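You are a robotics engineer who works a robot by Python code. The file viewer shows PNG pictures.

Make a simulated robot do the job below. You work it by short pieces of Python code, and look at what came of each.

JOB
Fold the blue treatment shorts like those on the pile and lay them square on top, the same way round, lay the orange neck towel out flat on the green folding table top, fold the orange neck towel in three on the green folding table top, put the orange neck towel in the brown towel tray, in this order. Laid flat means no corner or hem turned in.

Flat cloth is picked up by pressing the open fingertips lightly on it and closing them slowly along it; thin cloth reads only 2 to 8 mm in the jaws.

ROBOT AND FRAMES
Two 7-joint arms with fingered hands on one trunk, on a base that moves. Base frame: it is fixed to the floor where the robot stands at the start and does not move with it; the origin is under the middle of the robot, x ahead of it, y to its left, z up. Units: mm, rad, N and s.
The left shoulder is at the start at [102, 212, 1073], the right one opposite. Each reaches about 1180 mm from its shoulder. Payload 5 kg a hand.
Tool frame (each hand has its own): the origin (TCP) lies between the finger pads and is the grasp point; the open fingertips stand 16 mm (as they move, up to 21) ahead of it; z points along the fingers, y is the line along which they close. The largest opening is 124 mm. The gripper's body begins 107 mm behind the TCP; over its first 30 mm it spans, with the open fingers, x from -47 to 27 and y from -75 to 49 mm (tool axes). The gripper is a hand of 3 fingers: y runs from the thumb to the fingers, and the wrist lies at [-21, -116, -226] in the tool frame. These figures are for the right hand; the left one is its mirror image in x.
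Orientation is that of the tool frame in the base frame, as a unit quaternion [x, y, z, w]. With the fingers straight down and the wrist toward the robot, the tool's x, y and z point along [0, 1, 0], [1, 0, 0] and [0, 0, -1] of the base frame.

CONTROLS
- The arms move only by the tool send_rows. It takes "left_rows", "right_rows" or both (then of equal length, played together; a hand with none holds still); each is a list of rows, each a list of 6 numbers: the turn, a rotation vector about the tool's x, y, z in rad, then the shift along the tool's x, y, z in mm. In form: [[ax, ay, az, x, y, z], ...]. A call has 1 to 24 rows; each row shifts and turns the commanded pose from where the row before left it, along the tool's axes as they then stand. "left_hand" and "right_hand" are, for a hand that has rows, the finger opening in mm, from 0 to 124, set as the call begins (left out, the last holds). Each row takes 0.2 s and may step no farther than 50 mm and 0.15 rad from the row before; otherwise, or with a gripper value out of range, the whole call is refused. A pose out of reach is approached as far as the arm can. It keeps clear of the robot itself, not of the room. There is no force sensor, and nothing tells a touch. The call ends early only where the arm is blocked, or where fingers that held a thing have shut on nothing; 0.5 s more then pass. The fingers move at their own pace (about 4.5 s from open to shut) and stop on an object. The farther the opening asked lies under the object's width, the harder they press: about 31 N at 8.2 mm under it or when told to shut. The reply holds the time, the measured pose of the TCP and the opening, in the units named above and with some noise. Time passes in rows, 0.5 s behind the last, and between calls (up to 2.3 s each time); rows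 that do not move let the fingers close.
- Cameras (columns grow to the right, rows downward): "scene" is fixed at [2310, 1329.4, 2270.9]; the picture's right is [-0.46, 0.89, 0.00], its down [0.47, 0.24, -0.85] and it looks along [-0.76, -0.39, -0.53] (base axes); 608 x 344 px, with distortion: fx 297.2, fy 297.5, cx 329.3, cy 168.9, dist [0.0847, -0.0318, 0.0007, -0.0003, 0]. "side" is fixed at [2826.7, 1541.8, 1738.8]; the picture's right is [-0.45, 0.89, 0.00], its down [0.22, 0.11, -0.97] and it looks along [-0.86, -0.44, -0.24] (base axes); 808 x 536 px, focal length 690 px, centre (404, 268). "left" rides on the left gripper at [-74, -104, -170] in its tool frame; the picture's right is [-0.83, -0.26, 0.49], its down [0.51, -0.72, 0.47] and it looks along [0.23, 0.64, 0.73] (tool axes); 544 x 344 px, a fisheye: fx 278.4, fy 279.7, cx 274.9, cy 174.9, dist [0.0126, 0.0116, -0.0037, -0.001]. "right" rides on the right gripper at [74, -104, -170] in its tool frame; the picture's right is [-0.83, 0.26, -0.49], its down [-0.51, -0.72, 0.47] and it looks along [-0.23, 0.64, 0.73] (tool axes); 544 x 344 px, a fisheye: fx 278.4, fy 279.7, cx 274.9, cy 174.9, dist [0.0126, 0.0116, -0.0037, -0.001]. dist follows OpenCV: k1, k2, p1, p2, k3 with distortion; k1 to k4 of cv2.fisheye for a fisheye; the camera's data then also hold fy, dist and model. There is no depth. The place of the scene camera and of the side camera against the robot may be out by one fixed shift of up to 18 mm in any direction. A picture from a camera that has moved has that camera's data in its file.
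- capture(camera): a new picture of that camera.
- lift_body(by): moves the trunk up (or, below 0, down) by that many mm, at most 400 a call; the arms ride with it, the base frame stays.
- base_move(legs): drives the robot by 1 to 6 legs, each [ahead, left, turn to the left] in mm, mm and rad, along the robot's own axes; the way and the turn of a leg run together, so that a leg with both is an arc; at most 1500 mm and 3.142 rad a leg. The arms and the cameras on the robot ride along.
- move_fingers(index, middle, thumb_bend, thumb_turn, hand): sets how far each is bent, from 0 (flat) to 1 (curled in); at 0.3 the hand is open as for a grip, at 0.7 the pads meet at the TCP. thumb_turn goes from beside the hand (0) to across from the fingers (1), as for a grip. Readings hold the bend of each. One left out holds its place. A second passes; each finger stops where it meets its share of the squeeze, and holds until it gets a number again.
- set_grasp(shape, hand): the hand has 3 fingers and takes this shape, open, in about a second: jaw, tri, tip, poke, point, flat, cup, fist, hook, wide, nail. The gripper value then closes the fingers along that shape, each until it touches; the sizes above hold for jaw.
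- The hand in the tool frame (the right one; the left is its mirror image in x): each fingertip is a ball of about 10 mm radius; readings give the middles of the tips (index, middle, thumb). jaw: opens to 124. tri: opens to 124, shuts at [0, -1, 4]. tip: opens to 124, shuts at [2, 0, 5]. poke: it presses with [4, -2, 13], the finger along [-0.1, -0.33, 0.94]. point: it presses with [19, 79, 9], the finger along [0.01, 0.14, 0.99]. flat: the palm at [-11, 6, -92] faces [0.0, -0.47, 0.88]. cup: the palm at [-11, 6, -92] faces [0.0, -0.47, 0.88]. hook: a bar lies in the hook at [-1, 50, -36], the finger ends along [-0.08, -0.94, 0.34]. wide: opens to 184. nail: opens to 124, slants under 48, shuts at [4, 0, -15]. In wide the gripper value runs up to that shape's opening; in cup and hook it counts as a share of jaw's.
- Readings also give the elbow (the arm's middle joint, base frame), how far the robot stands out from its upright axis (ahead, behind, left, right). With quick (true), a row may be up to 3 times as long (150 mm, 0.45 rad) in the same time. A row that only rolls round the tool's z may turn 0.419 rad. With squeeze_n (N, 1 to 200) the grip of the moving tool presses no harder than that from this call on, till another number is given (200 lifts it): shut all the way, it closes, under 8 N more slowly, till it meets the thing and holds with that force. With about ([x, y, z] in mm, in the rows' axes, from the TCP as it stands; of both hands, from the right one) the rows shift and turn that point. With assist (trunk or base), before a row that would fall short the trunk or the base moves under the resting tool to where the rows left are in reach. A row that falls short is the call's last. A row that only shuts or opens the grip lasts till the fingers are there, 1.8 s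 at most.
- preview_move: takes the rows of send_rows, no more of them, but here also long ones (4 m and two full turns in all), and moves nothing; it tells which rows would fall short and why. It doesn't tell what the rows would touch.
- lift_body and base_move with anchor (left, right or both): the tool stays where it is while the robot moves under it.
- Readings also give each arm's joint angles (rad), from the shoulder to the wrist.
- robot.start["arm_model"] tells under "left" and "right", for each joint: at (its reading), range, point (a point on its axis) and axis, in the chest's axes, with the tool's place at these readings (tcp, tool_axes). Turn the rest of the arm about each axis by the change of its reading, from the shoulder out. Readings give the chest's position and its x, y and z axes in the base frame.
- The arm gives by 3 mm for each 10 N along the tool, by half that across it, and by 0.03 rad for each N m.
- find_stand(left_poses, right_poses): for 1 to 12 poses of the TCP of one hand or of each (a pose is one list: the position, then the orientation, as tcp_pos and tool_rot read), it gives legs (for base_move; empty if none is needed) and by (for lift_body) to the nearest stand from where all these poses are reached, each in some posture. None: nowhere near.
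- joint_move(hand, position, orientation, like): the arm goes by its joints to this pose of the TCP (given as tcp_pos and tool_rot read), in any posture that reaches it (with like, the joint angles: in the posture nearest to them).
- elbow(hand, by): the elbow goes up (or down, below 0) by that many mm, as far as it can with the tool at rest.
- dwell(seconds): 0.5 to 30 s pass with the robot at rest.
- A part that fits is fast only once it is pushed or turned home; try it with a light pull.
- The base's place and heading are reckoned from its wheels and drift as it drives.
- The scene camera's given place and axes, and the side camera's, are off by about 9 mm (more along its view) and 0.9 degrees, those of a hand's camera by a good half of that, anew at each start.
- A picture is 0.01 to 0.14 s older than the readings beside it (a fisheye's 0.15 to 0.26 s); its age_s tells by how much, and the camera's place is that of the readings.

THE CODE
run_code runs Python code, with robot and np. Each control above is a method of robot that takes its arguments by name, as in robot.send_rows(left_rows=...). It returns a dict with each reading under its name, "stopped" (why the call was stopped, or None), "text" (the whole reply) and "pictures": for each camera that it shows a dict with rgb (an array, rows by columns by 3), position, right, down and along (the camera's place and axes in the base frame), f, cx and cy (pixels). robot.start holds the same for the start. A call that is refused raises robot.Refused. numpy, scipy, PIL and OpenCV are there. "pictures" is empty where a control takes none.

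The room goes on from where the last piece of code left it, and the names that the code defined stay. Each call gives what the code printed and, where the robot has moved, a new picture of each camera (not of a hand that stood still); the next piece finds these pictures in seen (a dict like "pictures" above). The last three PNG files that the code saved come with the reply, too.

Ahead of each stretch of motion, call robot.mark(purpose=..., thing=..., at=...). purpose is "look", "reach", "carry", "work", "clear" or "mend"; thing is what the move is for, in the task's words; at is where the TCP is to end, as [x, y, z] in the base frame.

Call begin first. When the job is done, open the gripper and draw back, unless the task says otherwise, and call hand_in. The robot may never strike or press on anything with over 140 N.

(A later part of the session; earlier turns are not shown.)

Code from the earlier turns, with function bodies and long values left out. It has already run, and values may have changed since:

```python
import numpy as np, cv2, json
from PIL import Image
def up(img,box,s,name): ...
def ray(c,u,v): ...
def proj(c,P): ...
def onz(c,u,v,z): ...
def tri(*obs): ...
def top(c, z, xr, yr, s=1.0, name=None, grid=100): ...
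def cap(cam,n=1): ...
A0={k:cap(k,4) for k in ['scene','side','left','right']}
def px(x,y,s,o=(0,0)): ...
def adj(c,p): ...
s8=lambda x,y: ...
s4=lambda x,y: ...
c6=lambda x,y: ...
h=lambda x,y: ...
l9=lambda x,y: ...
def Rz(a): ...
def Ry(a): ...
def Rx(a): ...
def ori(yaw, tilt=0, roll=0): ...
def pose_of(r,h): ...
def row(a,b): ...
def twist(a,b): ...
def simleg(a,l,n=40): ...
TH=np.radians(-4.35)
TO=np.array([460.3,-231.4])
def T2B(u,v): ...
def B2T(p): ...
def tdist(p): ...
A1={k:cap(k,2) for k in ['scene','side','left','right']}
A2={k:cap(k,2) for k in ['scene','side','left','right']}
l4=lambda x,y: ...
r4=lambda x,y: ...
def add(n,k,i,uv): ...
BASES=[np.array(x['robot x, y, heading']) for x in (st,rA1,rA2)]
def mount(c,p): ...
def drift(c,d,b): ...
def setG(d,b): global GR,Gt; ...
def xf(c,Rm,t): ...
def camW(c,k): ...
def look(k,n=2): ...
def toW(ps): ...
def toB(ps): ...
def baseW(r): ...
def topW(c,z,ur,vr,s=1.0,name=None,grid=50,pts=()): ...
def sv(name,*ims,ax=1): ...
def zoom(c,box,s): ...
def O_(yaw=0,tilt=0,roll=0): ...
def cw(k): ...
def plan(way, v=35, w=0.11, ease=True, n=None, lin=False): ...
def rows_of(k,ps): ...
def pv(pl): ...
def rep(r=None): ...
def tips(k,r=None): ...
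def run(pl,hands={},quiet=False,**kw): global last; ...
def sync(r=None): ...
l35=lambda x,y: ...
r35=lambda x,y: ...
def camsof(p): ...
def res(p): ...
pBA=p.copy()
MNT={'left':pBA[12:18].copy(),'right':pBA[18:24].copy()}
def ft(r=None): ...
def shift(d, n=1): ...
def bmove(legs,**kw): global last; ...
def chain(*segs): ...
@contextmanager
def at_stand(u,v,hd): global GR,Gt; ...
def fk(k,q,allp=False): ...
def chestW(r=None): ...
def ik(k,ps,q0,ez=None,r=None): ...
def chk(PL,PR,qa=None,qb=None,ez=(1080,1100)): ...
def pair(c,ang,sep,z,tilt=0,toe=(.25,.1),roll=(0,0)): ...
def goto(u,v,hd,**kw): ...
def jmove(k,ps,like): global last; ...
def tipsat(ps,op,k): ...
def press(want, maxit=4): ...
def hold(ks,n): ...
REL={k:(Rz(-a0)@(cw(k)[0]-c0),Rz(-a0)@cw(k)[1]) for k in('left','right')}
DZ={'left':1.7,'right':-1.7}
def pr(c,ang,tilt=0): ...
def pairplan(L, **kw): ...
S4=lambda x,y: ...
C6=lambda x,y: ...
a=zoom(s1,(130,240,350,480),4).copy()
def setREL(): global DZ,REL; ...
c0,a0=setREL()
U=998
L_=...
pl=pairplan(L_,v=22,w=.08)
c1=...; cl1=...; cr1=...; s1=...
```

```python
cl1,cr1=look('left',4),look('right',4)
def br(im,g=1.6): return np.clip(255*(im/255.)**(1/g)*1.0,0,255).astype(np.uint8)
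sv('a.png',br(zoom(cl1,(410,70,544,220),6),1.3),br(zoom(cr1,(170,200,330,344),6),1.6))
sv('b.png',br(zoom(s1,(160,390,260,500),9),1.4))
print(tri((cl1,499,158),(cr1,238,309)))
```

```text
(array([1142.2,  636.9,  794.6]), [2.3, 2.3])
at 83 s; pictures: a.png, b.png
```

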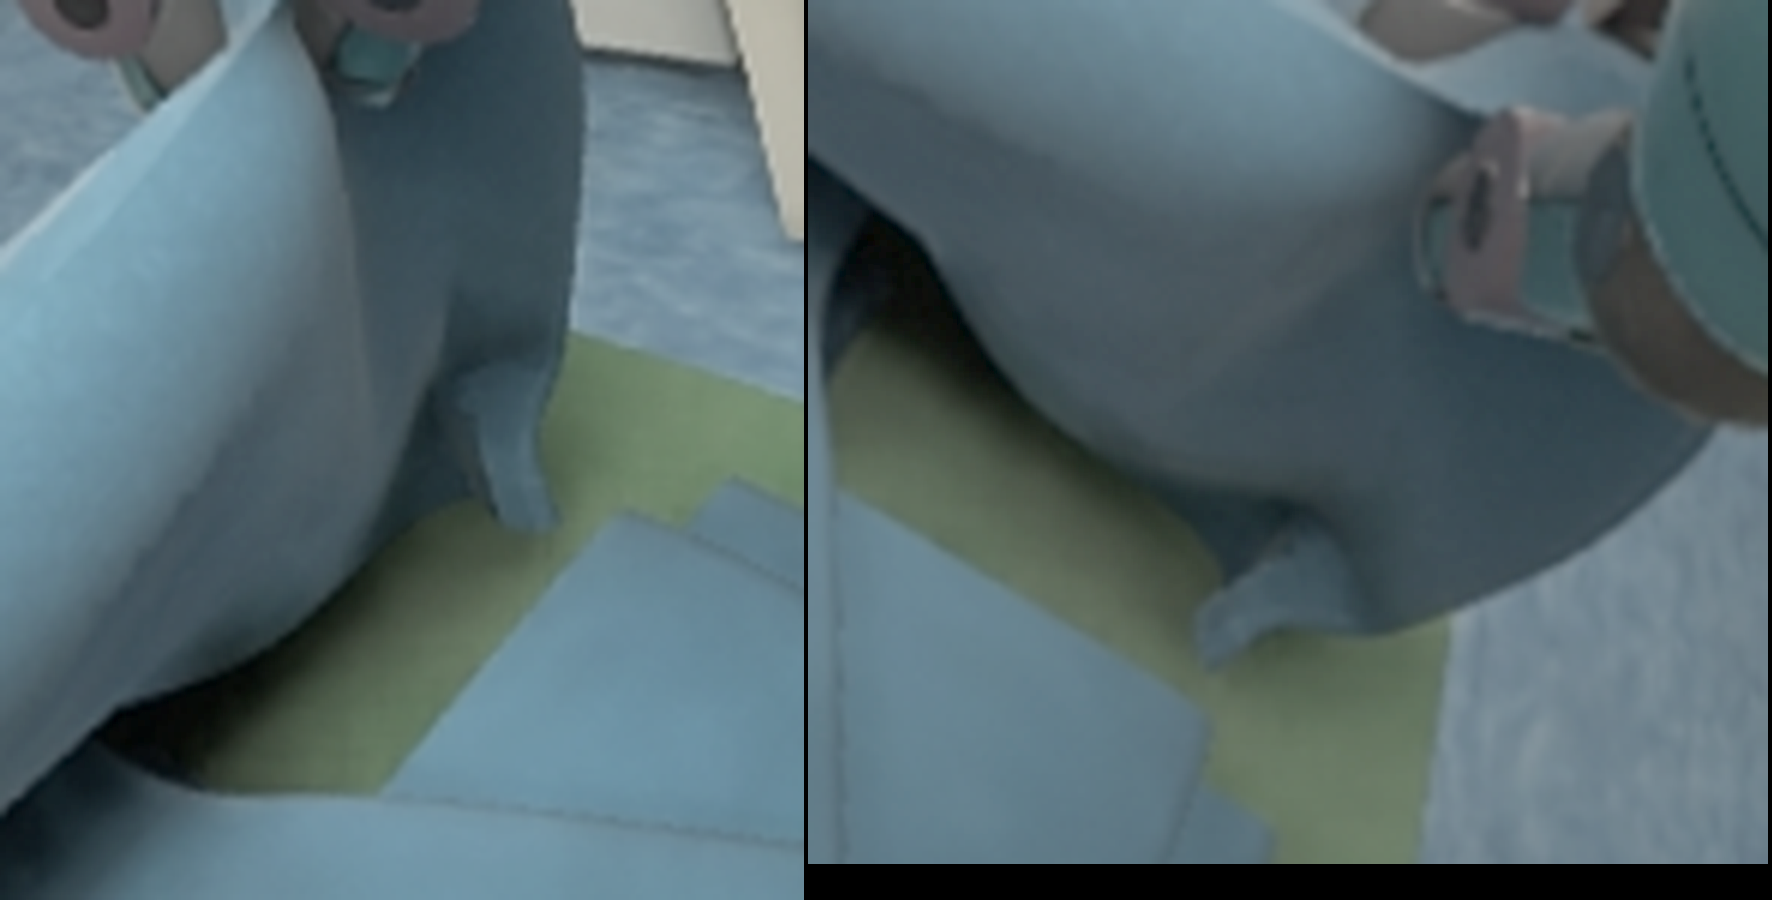

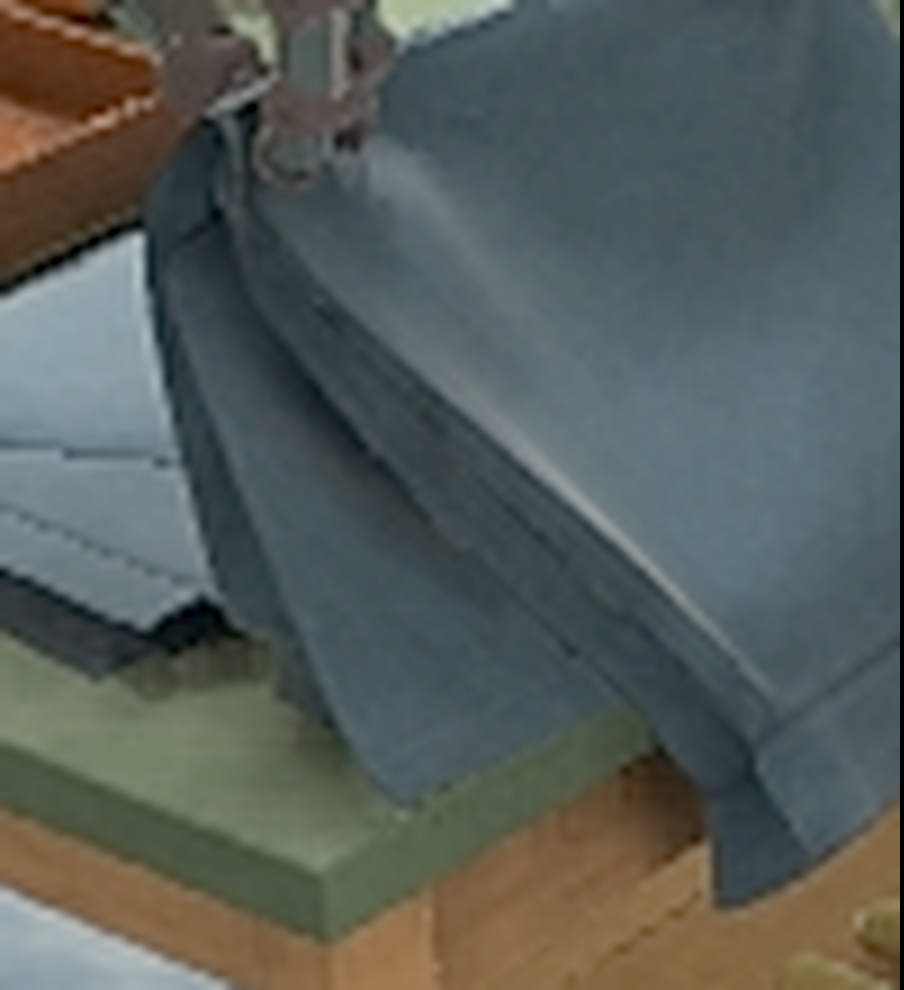

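```python
L_=[((U,545,948),0,.47),((U,505,925),0,.5),((U,465,885),0,.53),((U,438,860),0,.55)]
pl=pairplan(L_,v=18,w=.08)
if pv(pl):
    run(pl); ft()
    cl1,cr1=look('left'),look('right'); s1=look('side',1); c1=look('scene',1)
    sv('a.png',br(zoom(s1,(125,370,300,480),8),1.2))
    sv('b.png',topW(s1,840,(800,1200),(360,740),2),topW(c1,840,(800,1200),(360,740),2))
```

```text
13 rows: every row is in reach
left W [902.3 438.6 862.2] err [-1.   0.6  0.3] rot [-0.004  0.002  0.   ] grip 0.0 tips z [861.4 861.8 853.3] elbow z 1071.8
right W [1092.2  438.2  858.7] err [-0.4  0.2  0.5] rot [-0.002 -0.002 -0.002] grip 0.0 tips z [857.2 861.5 852.4] elbow z 1043.0
t 86.1 stopped None base [ 864.685 -261.086    1.573] chest z 1084.5
left [[-9.3, 11.5, 6.7], [16.0, 2.9, 4.2], [-7.1, -10.9, 3.0]] [0.64, 0.71, 0.69, 0.99]
right [[12.1, 5.0, 3.8], [-16.5, 12.0, 5.4], [-6.1, -9.9, 1.9]] [0.71, 0.67, 0.69, 1.0]
at 86 s; pictures: scene, right, left, side, a.png, b.png
```

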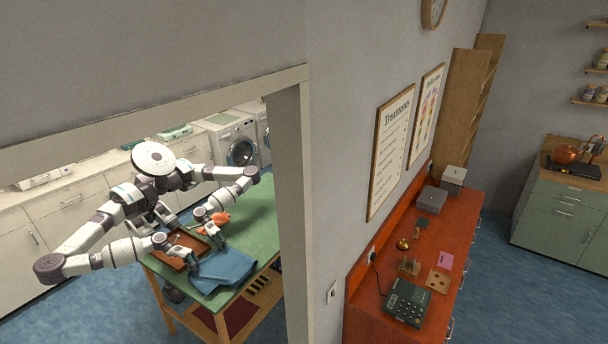

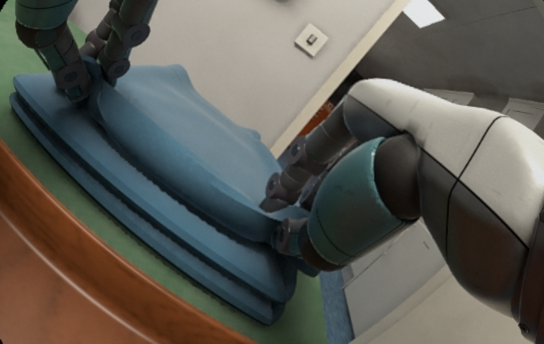

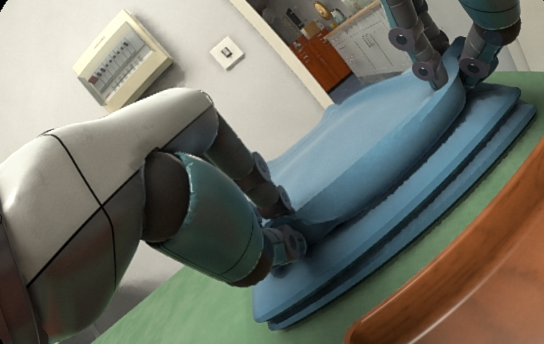

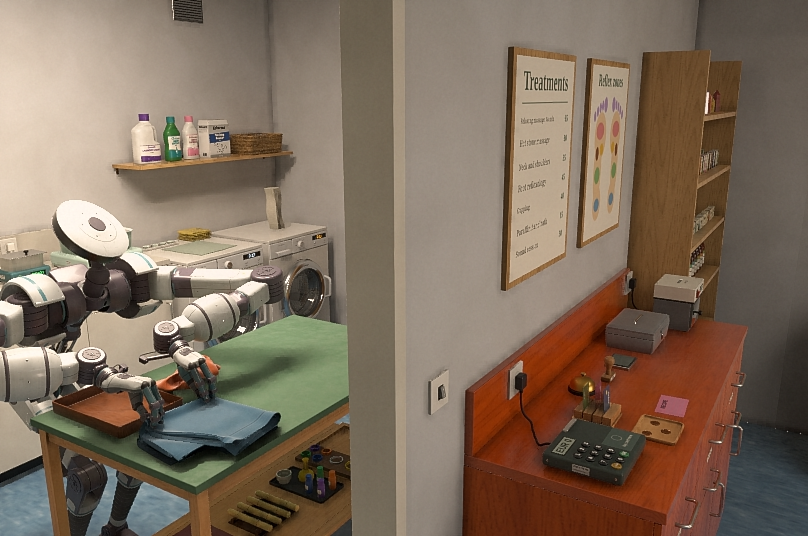

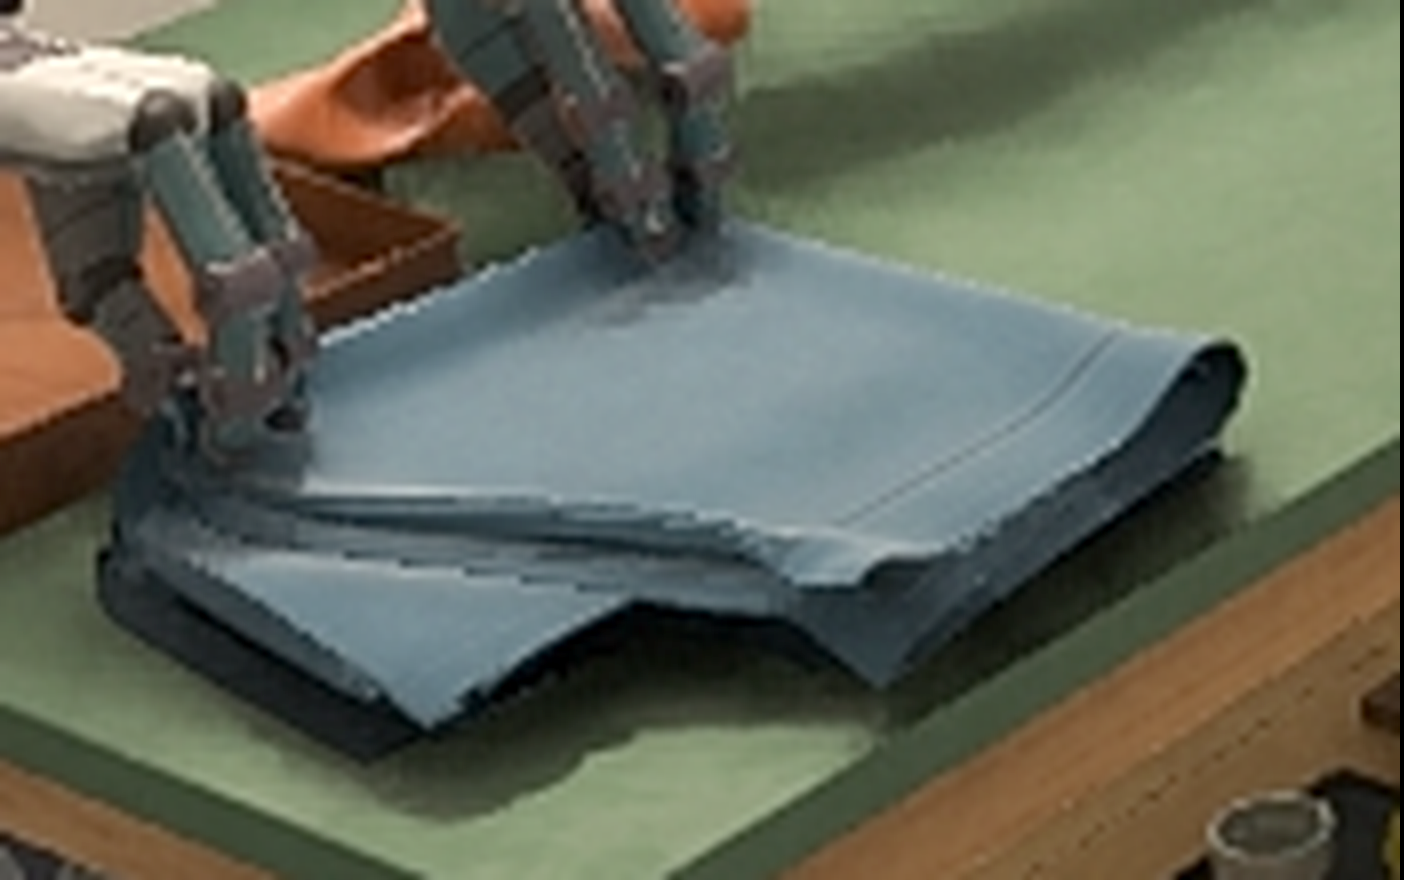

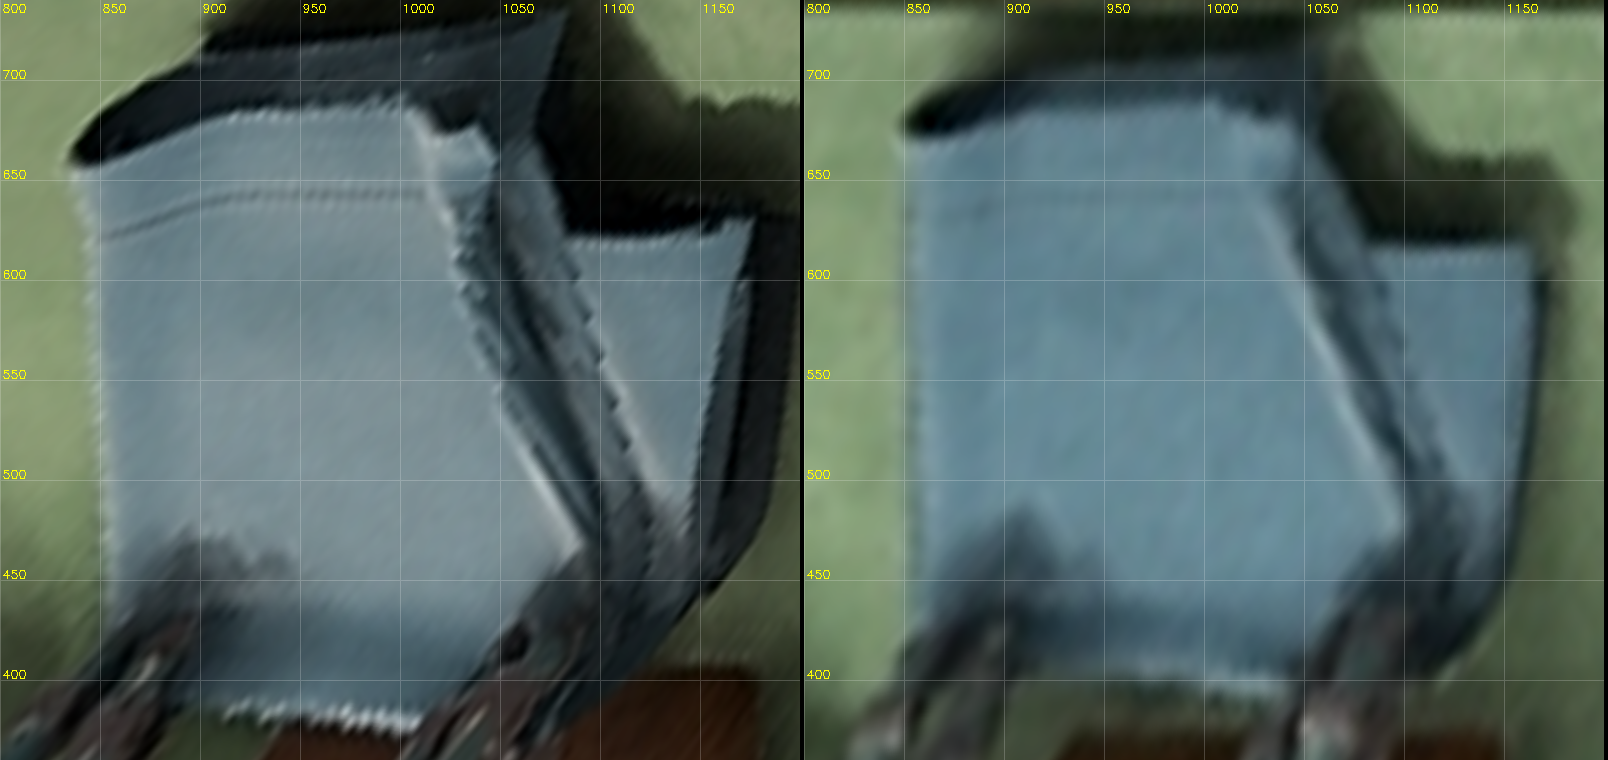

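```python
pl=pairplan([((U-8,420,856),0.005,.55)],v=8)
pv(pl); run(pl)
robot.mark(purpose='clear',thing='blue treatment shorts',at=list(toB(((1085,360,960),np.eye(3)))[0]))
pl=chain(lambda:pairplan([((U-8,419,860),0.005,.55)],n=6,ease=False),
         lambda:pairplan([((U-8,398,895),0.005,.5),((U-12,385,985),0.005,.15)],v=25,w=.09,ease=(True,True)))
if pv(pl):
    run(pl,{'left':40,'right':40})
    cl1,cr1=look('left'),look('right'); s1=look('side',1); c1=look('scene',1)
    sv('a.png',br(zoom(s1,(125,370,300,480),8),1.2))
    sv('b.png',topW(cl1,842,(800,1200),(340,740),2),topW(cr1,842,(800,1200),(340,740),2))
    sv('c.png',topW(s1,842,(800,1200),(340,740),2),topW(c1,842,(800,1200),(340,740),2))
```

```text
5 rows: every row is in reach
left W [895.1 418.9 858.7] err [-0.2 -0.6  0.8] rot [-0.     0.     0.001] grip 0.0 tips z [859.  858.3 849.8] elbow z 1069.0
right W [1083.9  420.7  855.3] err [-0.8  0.2  1.1] rot [ 0.001 -0.004  0.003] grip 0.0 tips z [853.8 858.2 849. ] elbow z 1040.0
t 87.4 stopped None base [ 864.785 -261.078    1.573] chest z 1086.0
14 rows: every row is in reach
left W [890.7 383.4 988. ] err [-0.6 -1.1  1.1] rot [-0.001  0.004 -0.005] grip 42.2 tips z [986.1 987.3 980.4] elbow z 1160.1
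right W [1079.7  384.   983.7] err [-1.  -1.5  0.5] rot [0.001 0.004 0.   ] grip 39.6 tips z [983.7 983.6 975.1] elbow z 1116.1
t 91.6 stopped None base [ 864.685 -261.086    1.573] chest z 1085.2
at 92 s; pictures: scene, right, left, side, a.png, b.png, c.png
```

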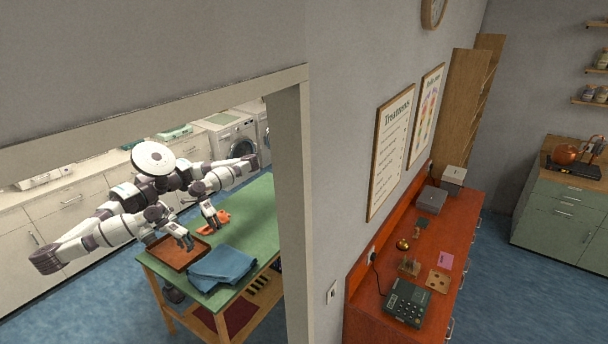

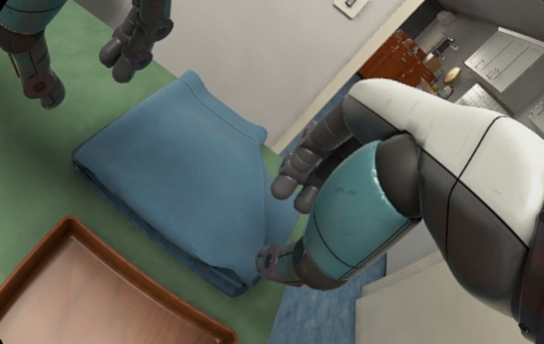

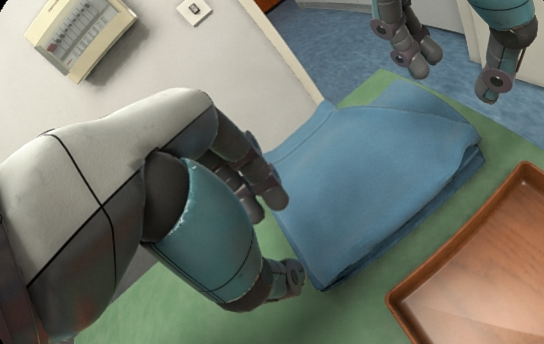

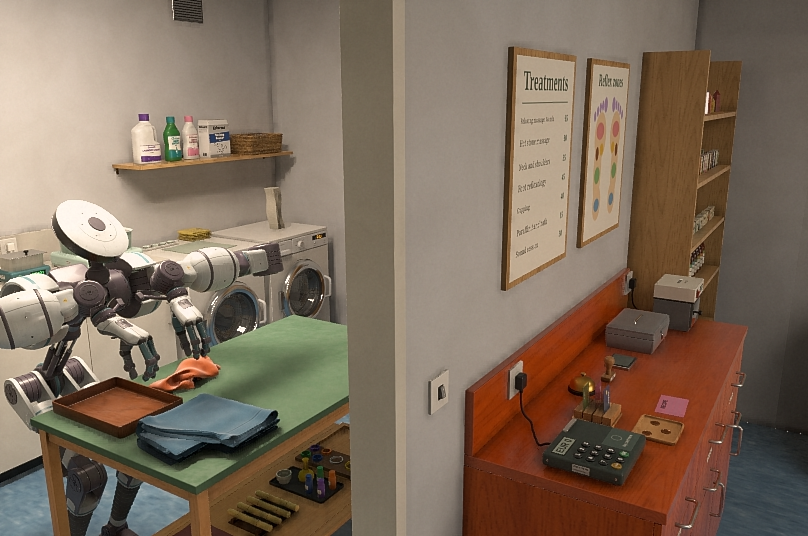

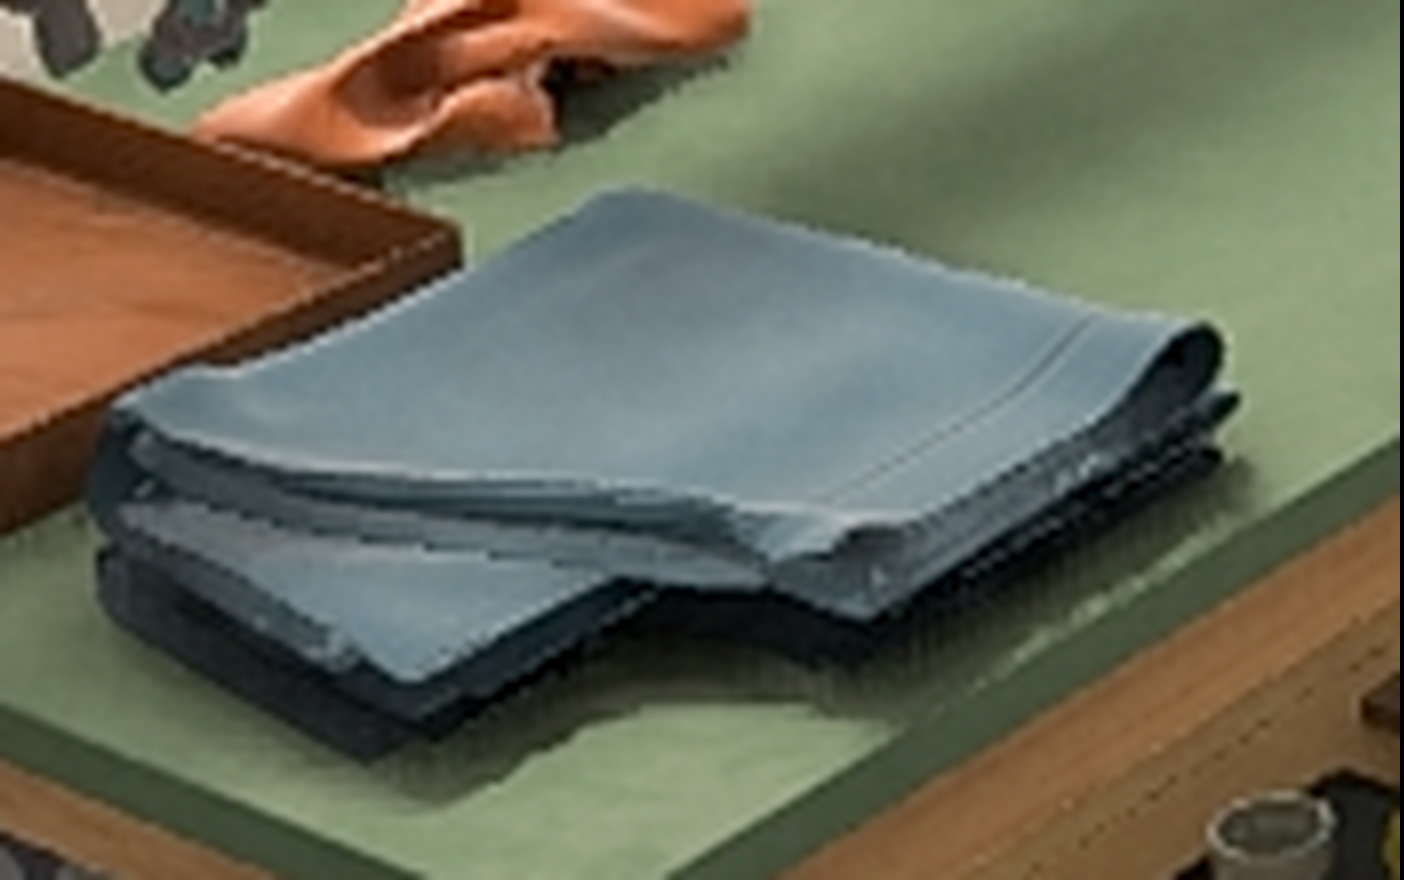

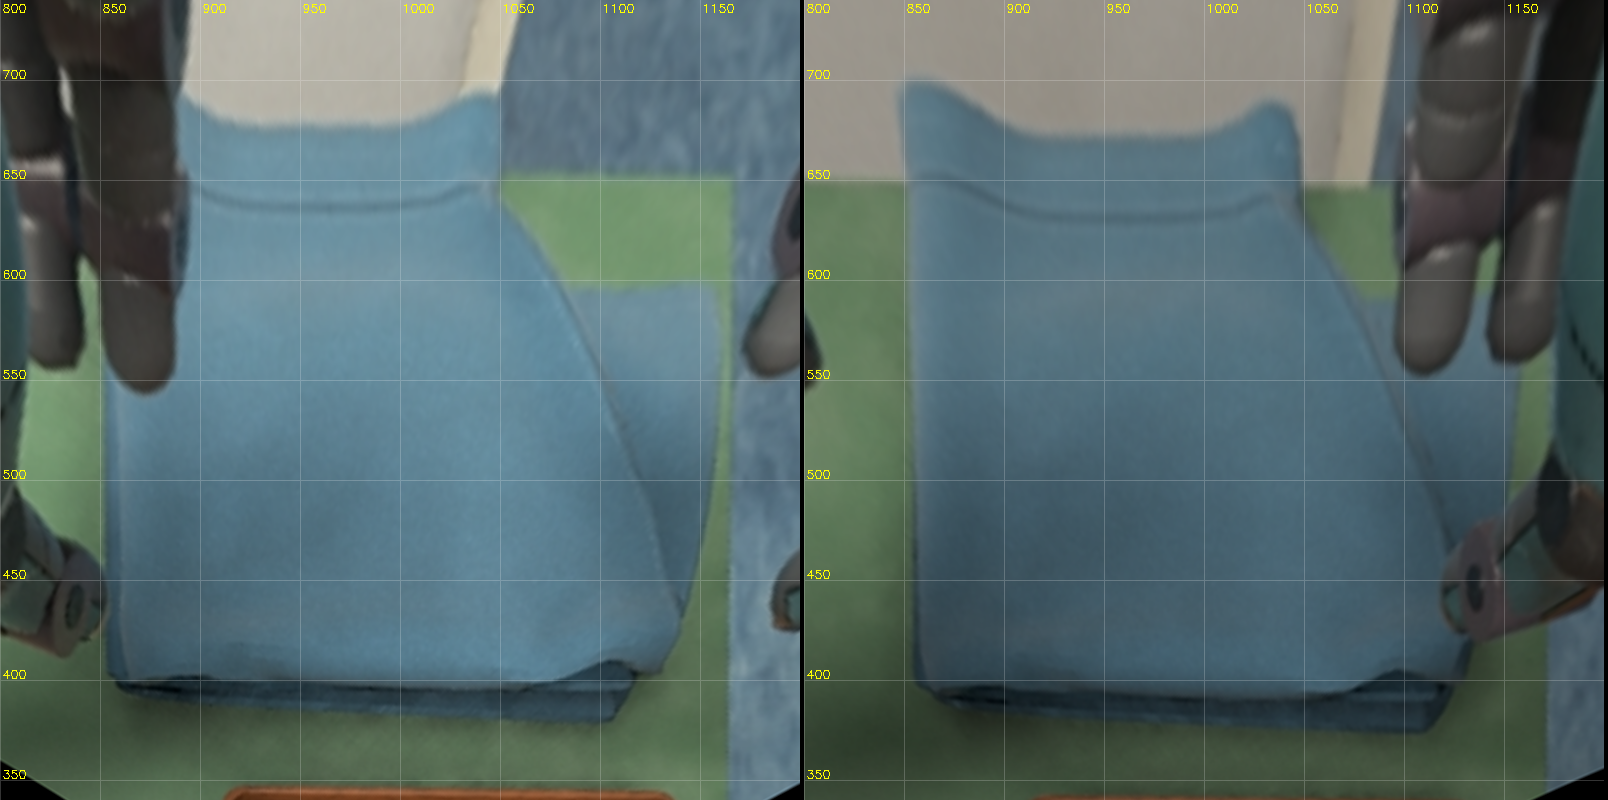

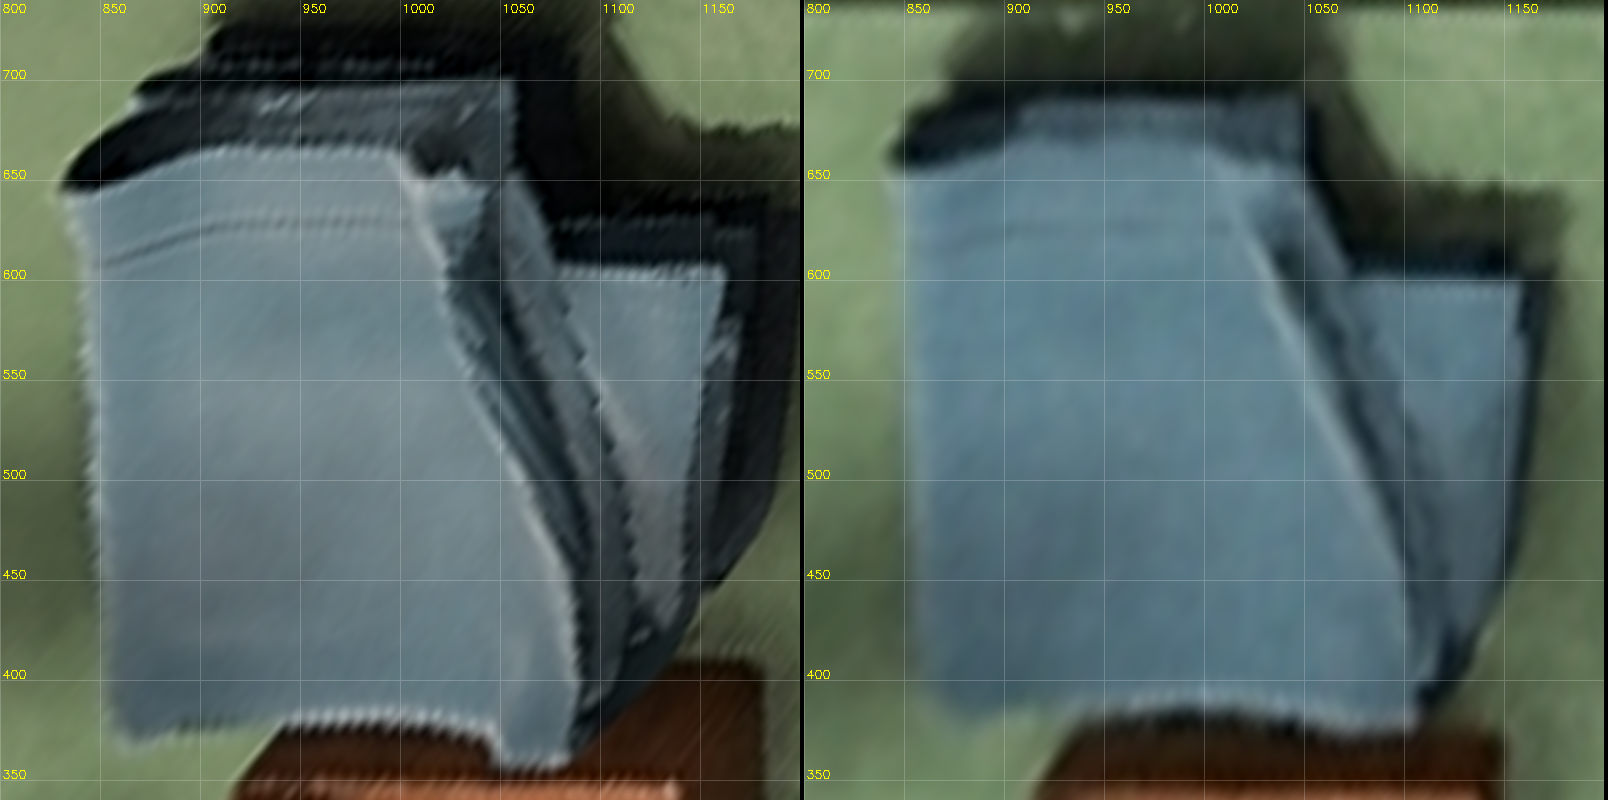

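```python
s1=look('side',4); c1=look('scene',4); cl1=look('left',3)
sv('a.png',br(zoom(s1,(130,420,200,470),14),1.5),br(zoom(c1,(185,265,225,300),20),1.3))
sv('b.png',br(zoom(cl1,(350,60,500,180),8),1.0))
# towel views from earlier
def told_cam(raw,k,d,b):
    o=np.array([b[0],b[1],0]); t=o+np.array([d[0],d[1],0])-Rz(d[2])@o
    return xf(mount(raw,MNT[k]),Rz(-TH)@Rz(d[2]),Rz(-TH)@(t-np.array([TO[0],TO[1],0])))
TW={'L0':told_cam(A0['left'],'left',[0,0,0],BASES[0]),'R0':told_cam(A0['right'],'right',[0,0,0],BASES[0]),'L1':told_cam(A1['left'],'left',pBA[24:27],BASES[1]),'R1':told_cam(A1['right'],'right',pBA[24:27],BASES[1]),'R2':told_cam(A2['right'],'right',pBA[27:30],BASES[2]),'S':camW(A0['side'],'side')}
def crop_at(c,P,rad,out=480):
    uv=proj(c,P); d=np.linalg.norm(np.array(P)-c['position']); r_=rad*c['f']/d
    box=(int(uv[0]-r_),int(uv[1]-r_),int(uv[0]+r_),int(uv[1]+r_)); return np.array(Image.fromarray(c['rgb']).crop(box).resize((out,out),Image.LANCZOS)),box
ims=[crop_at(c,(735,170,815),165,520)[0] for c in TW.values()]
sv('c.png',np.hstack(ims[:3]),np.hstack(ims[3:]),ax=0)
```

```text
at 92 s; pictures: a.png, b.png, c.png
```

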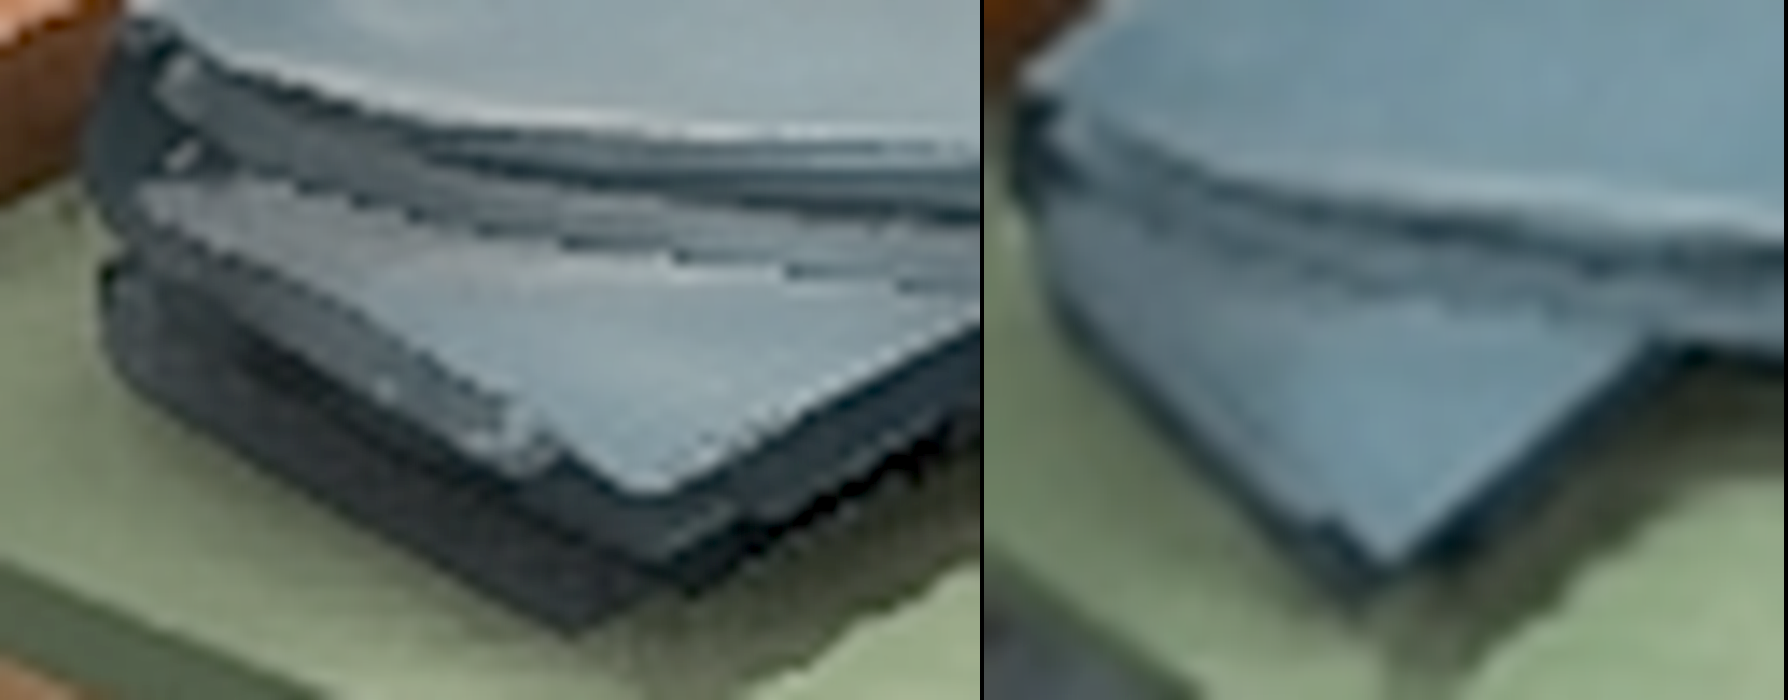

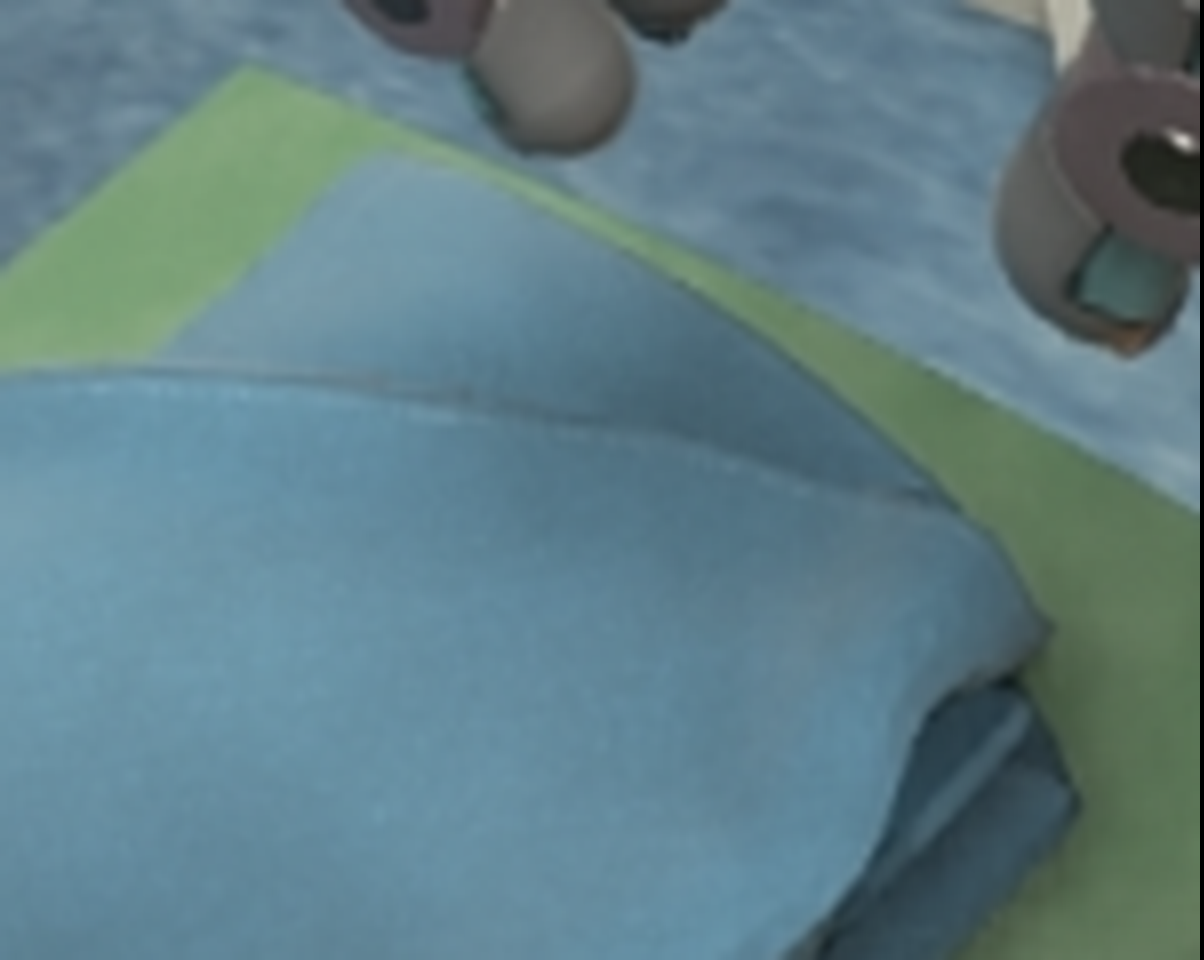

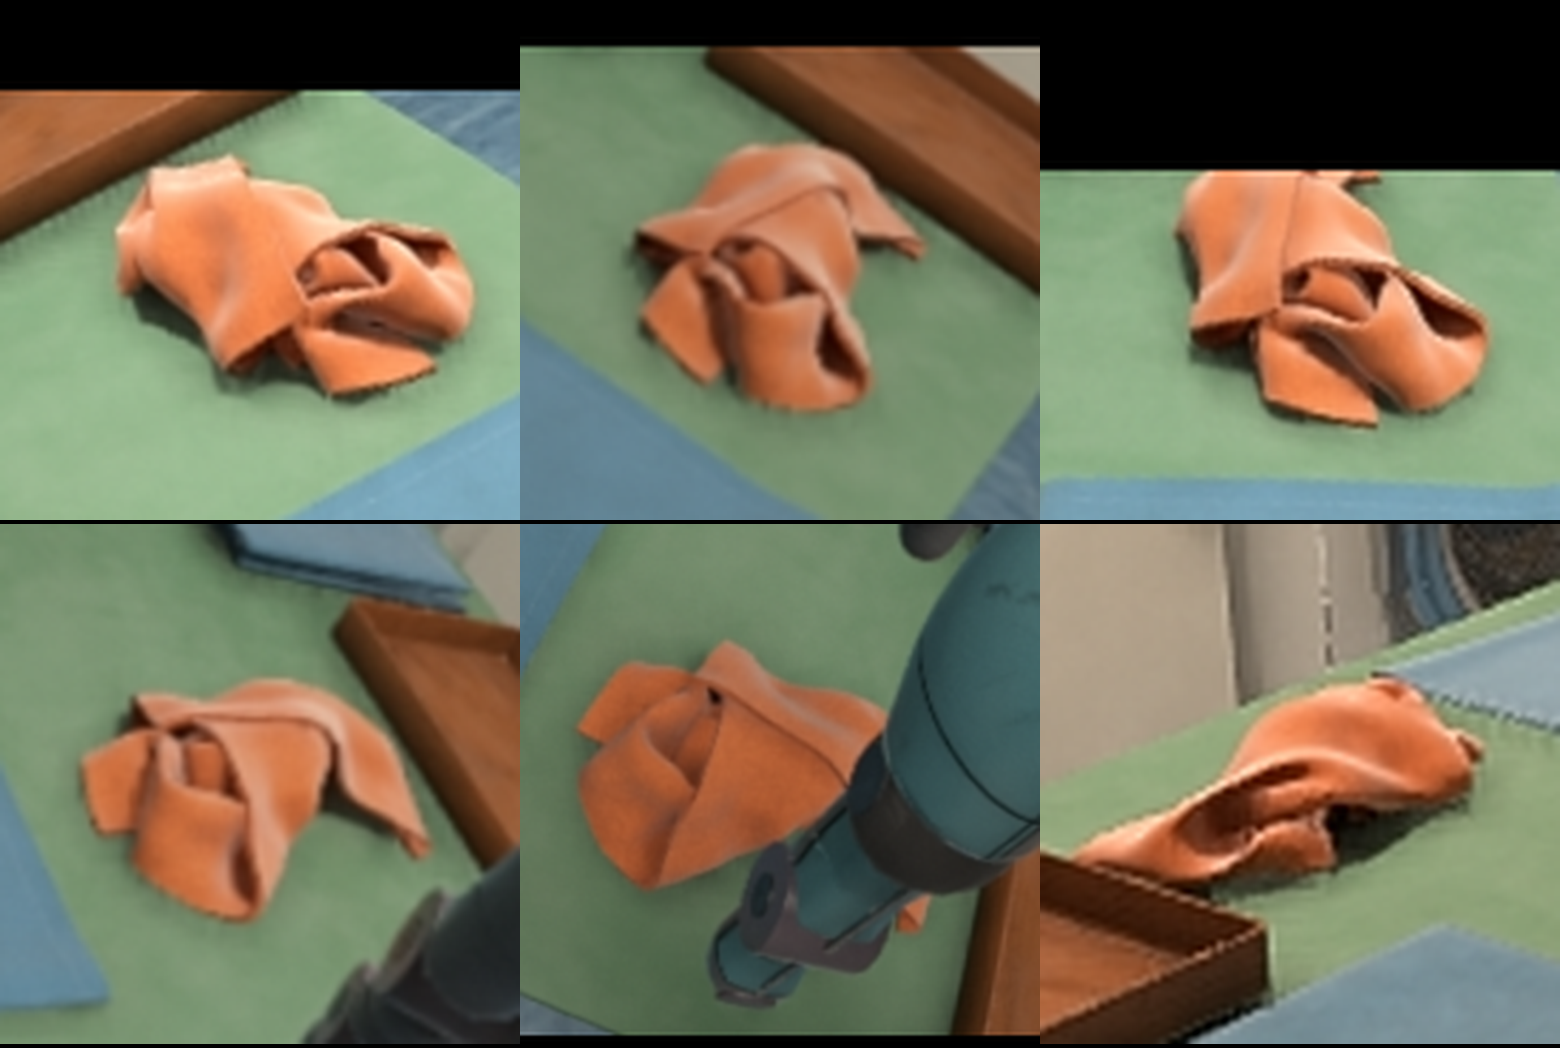

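```python
robot.mark(purpose='reach',thing='orange neck towel',at=list(toB(((855,125,830),np.eye(3)))[0]))
goto(735,-475,0)
T1={k:look(k) for k in('left','right')}
pl=plan({'left':[((610,150,930),O_(0,0))],'right':[((868,135,930),O_(0,0))]},v=30)
if pv(pl):
    run(pl)
    T2={k:look(k,3) for k in('left','right')}
    sv('a.png',zoom(T2['left'],(230,100,544,344),4.5)); sv('b.png',br(zoom(T2['right'],(0,100,330,344),4.5),1.2))
    sv('c.png',topW(T2['left'],803,(560,940),(-20,300),2,grid=20),topW(T2['right'],803,(560,940),(-20,300),2,grid=20))
```

```text
leg [-213.763  129.934   -0.002]
left W [762.  171.8 987. ] err [-2.5 -3.9  0.1] rot [-0.002  0.002 -0.003] grip 42.2 tips z [985.1 986.3 979.4] elbow z 1158.9
right W [951.  171.3 983.1] err [-2.8 -4.2 -0.1] rot [ 0.001  0.002 -0.   ] grip 39.6 tips z [983.1 983.  974.5] elbow z 1115.8
t 94.0 stopped None base [ 733.946 -469.753    1.567] chest z 1085.0
8 rows: every row is in reach
left W [610.1 149.6 931. ] err [ 0.1 -0.4  1. ] rot [ 0.006  0.    -0.003] grip 42.2 tips z [925.1 925.6 927.7] elbow z 1116.0
right W [867.7 134.7 930.8] err [-0.3 -0.3  0.8] rot [0.004 0.002 0.001] grip 39.6 tips z [926.4 925.8 926.7] elbow z 1121.0
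t 96.1 stopped None base [ 733.954 -469.853    1.567] chest z 1086.9
at 96 s; pictures: scene, right, left, side, a.png, b.png, c.png
```

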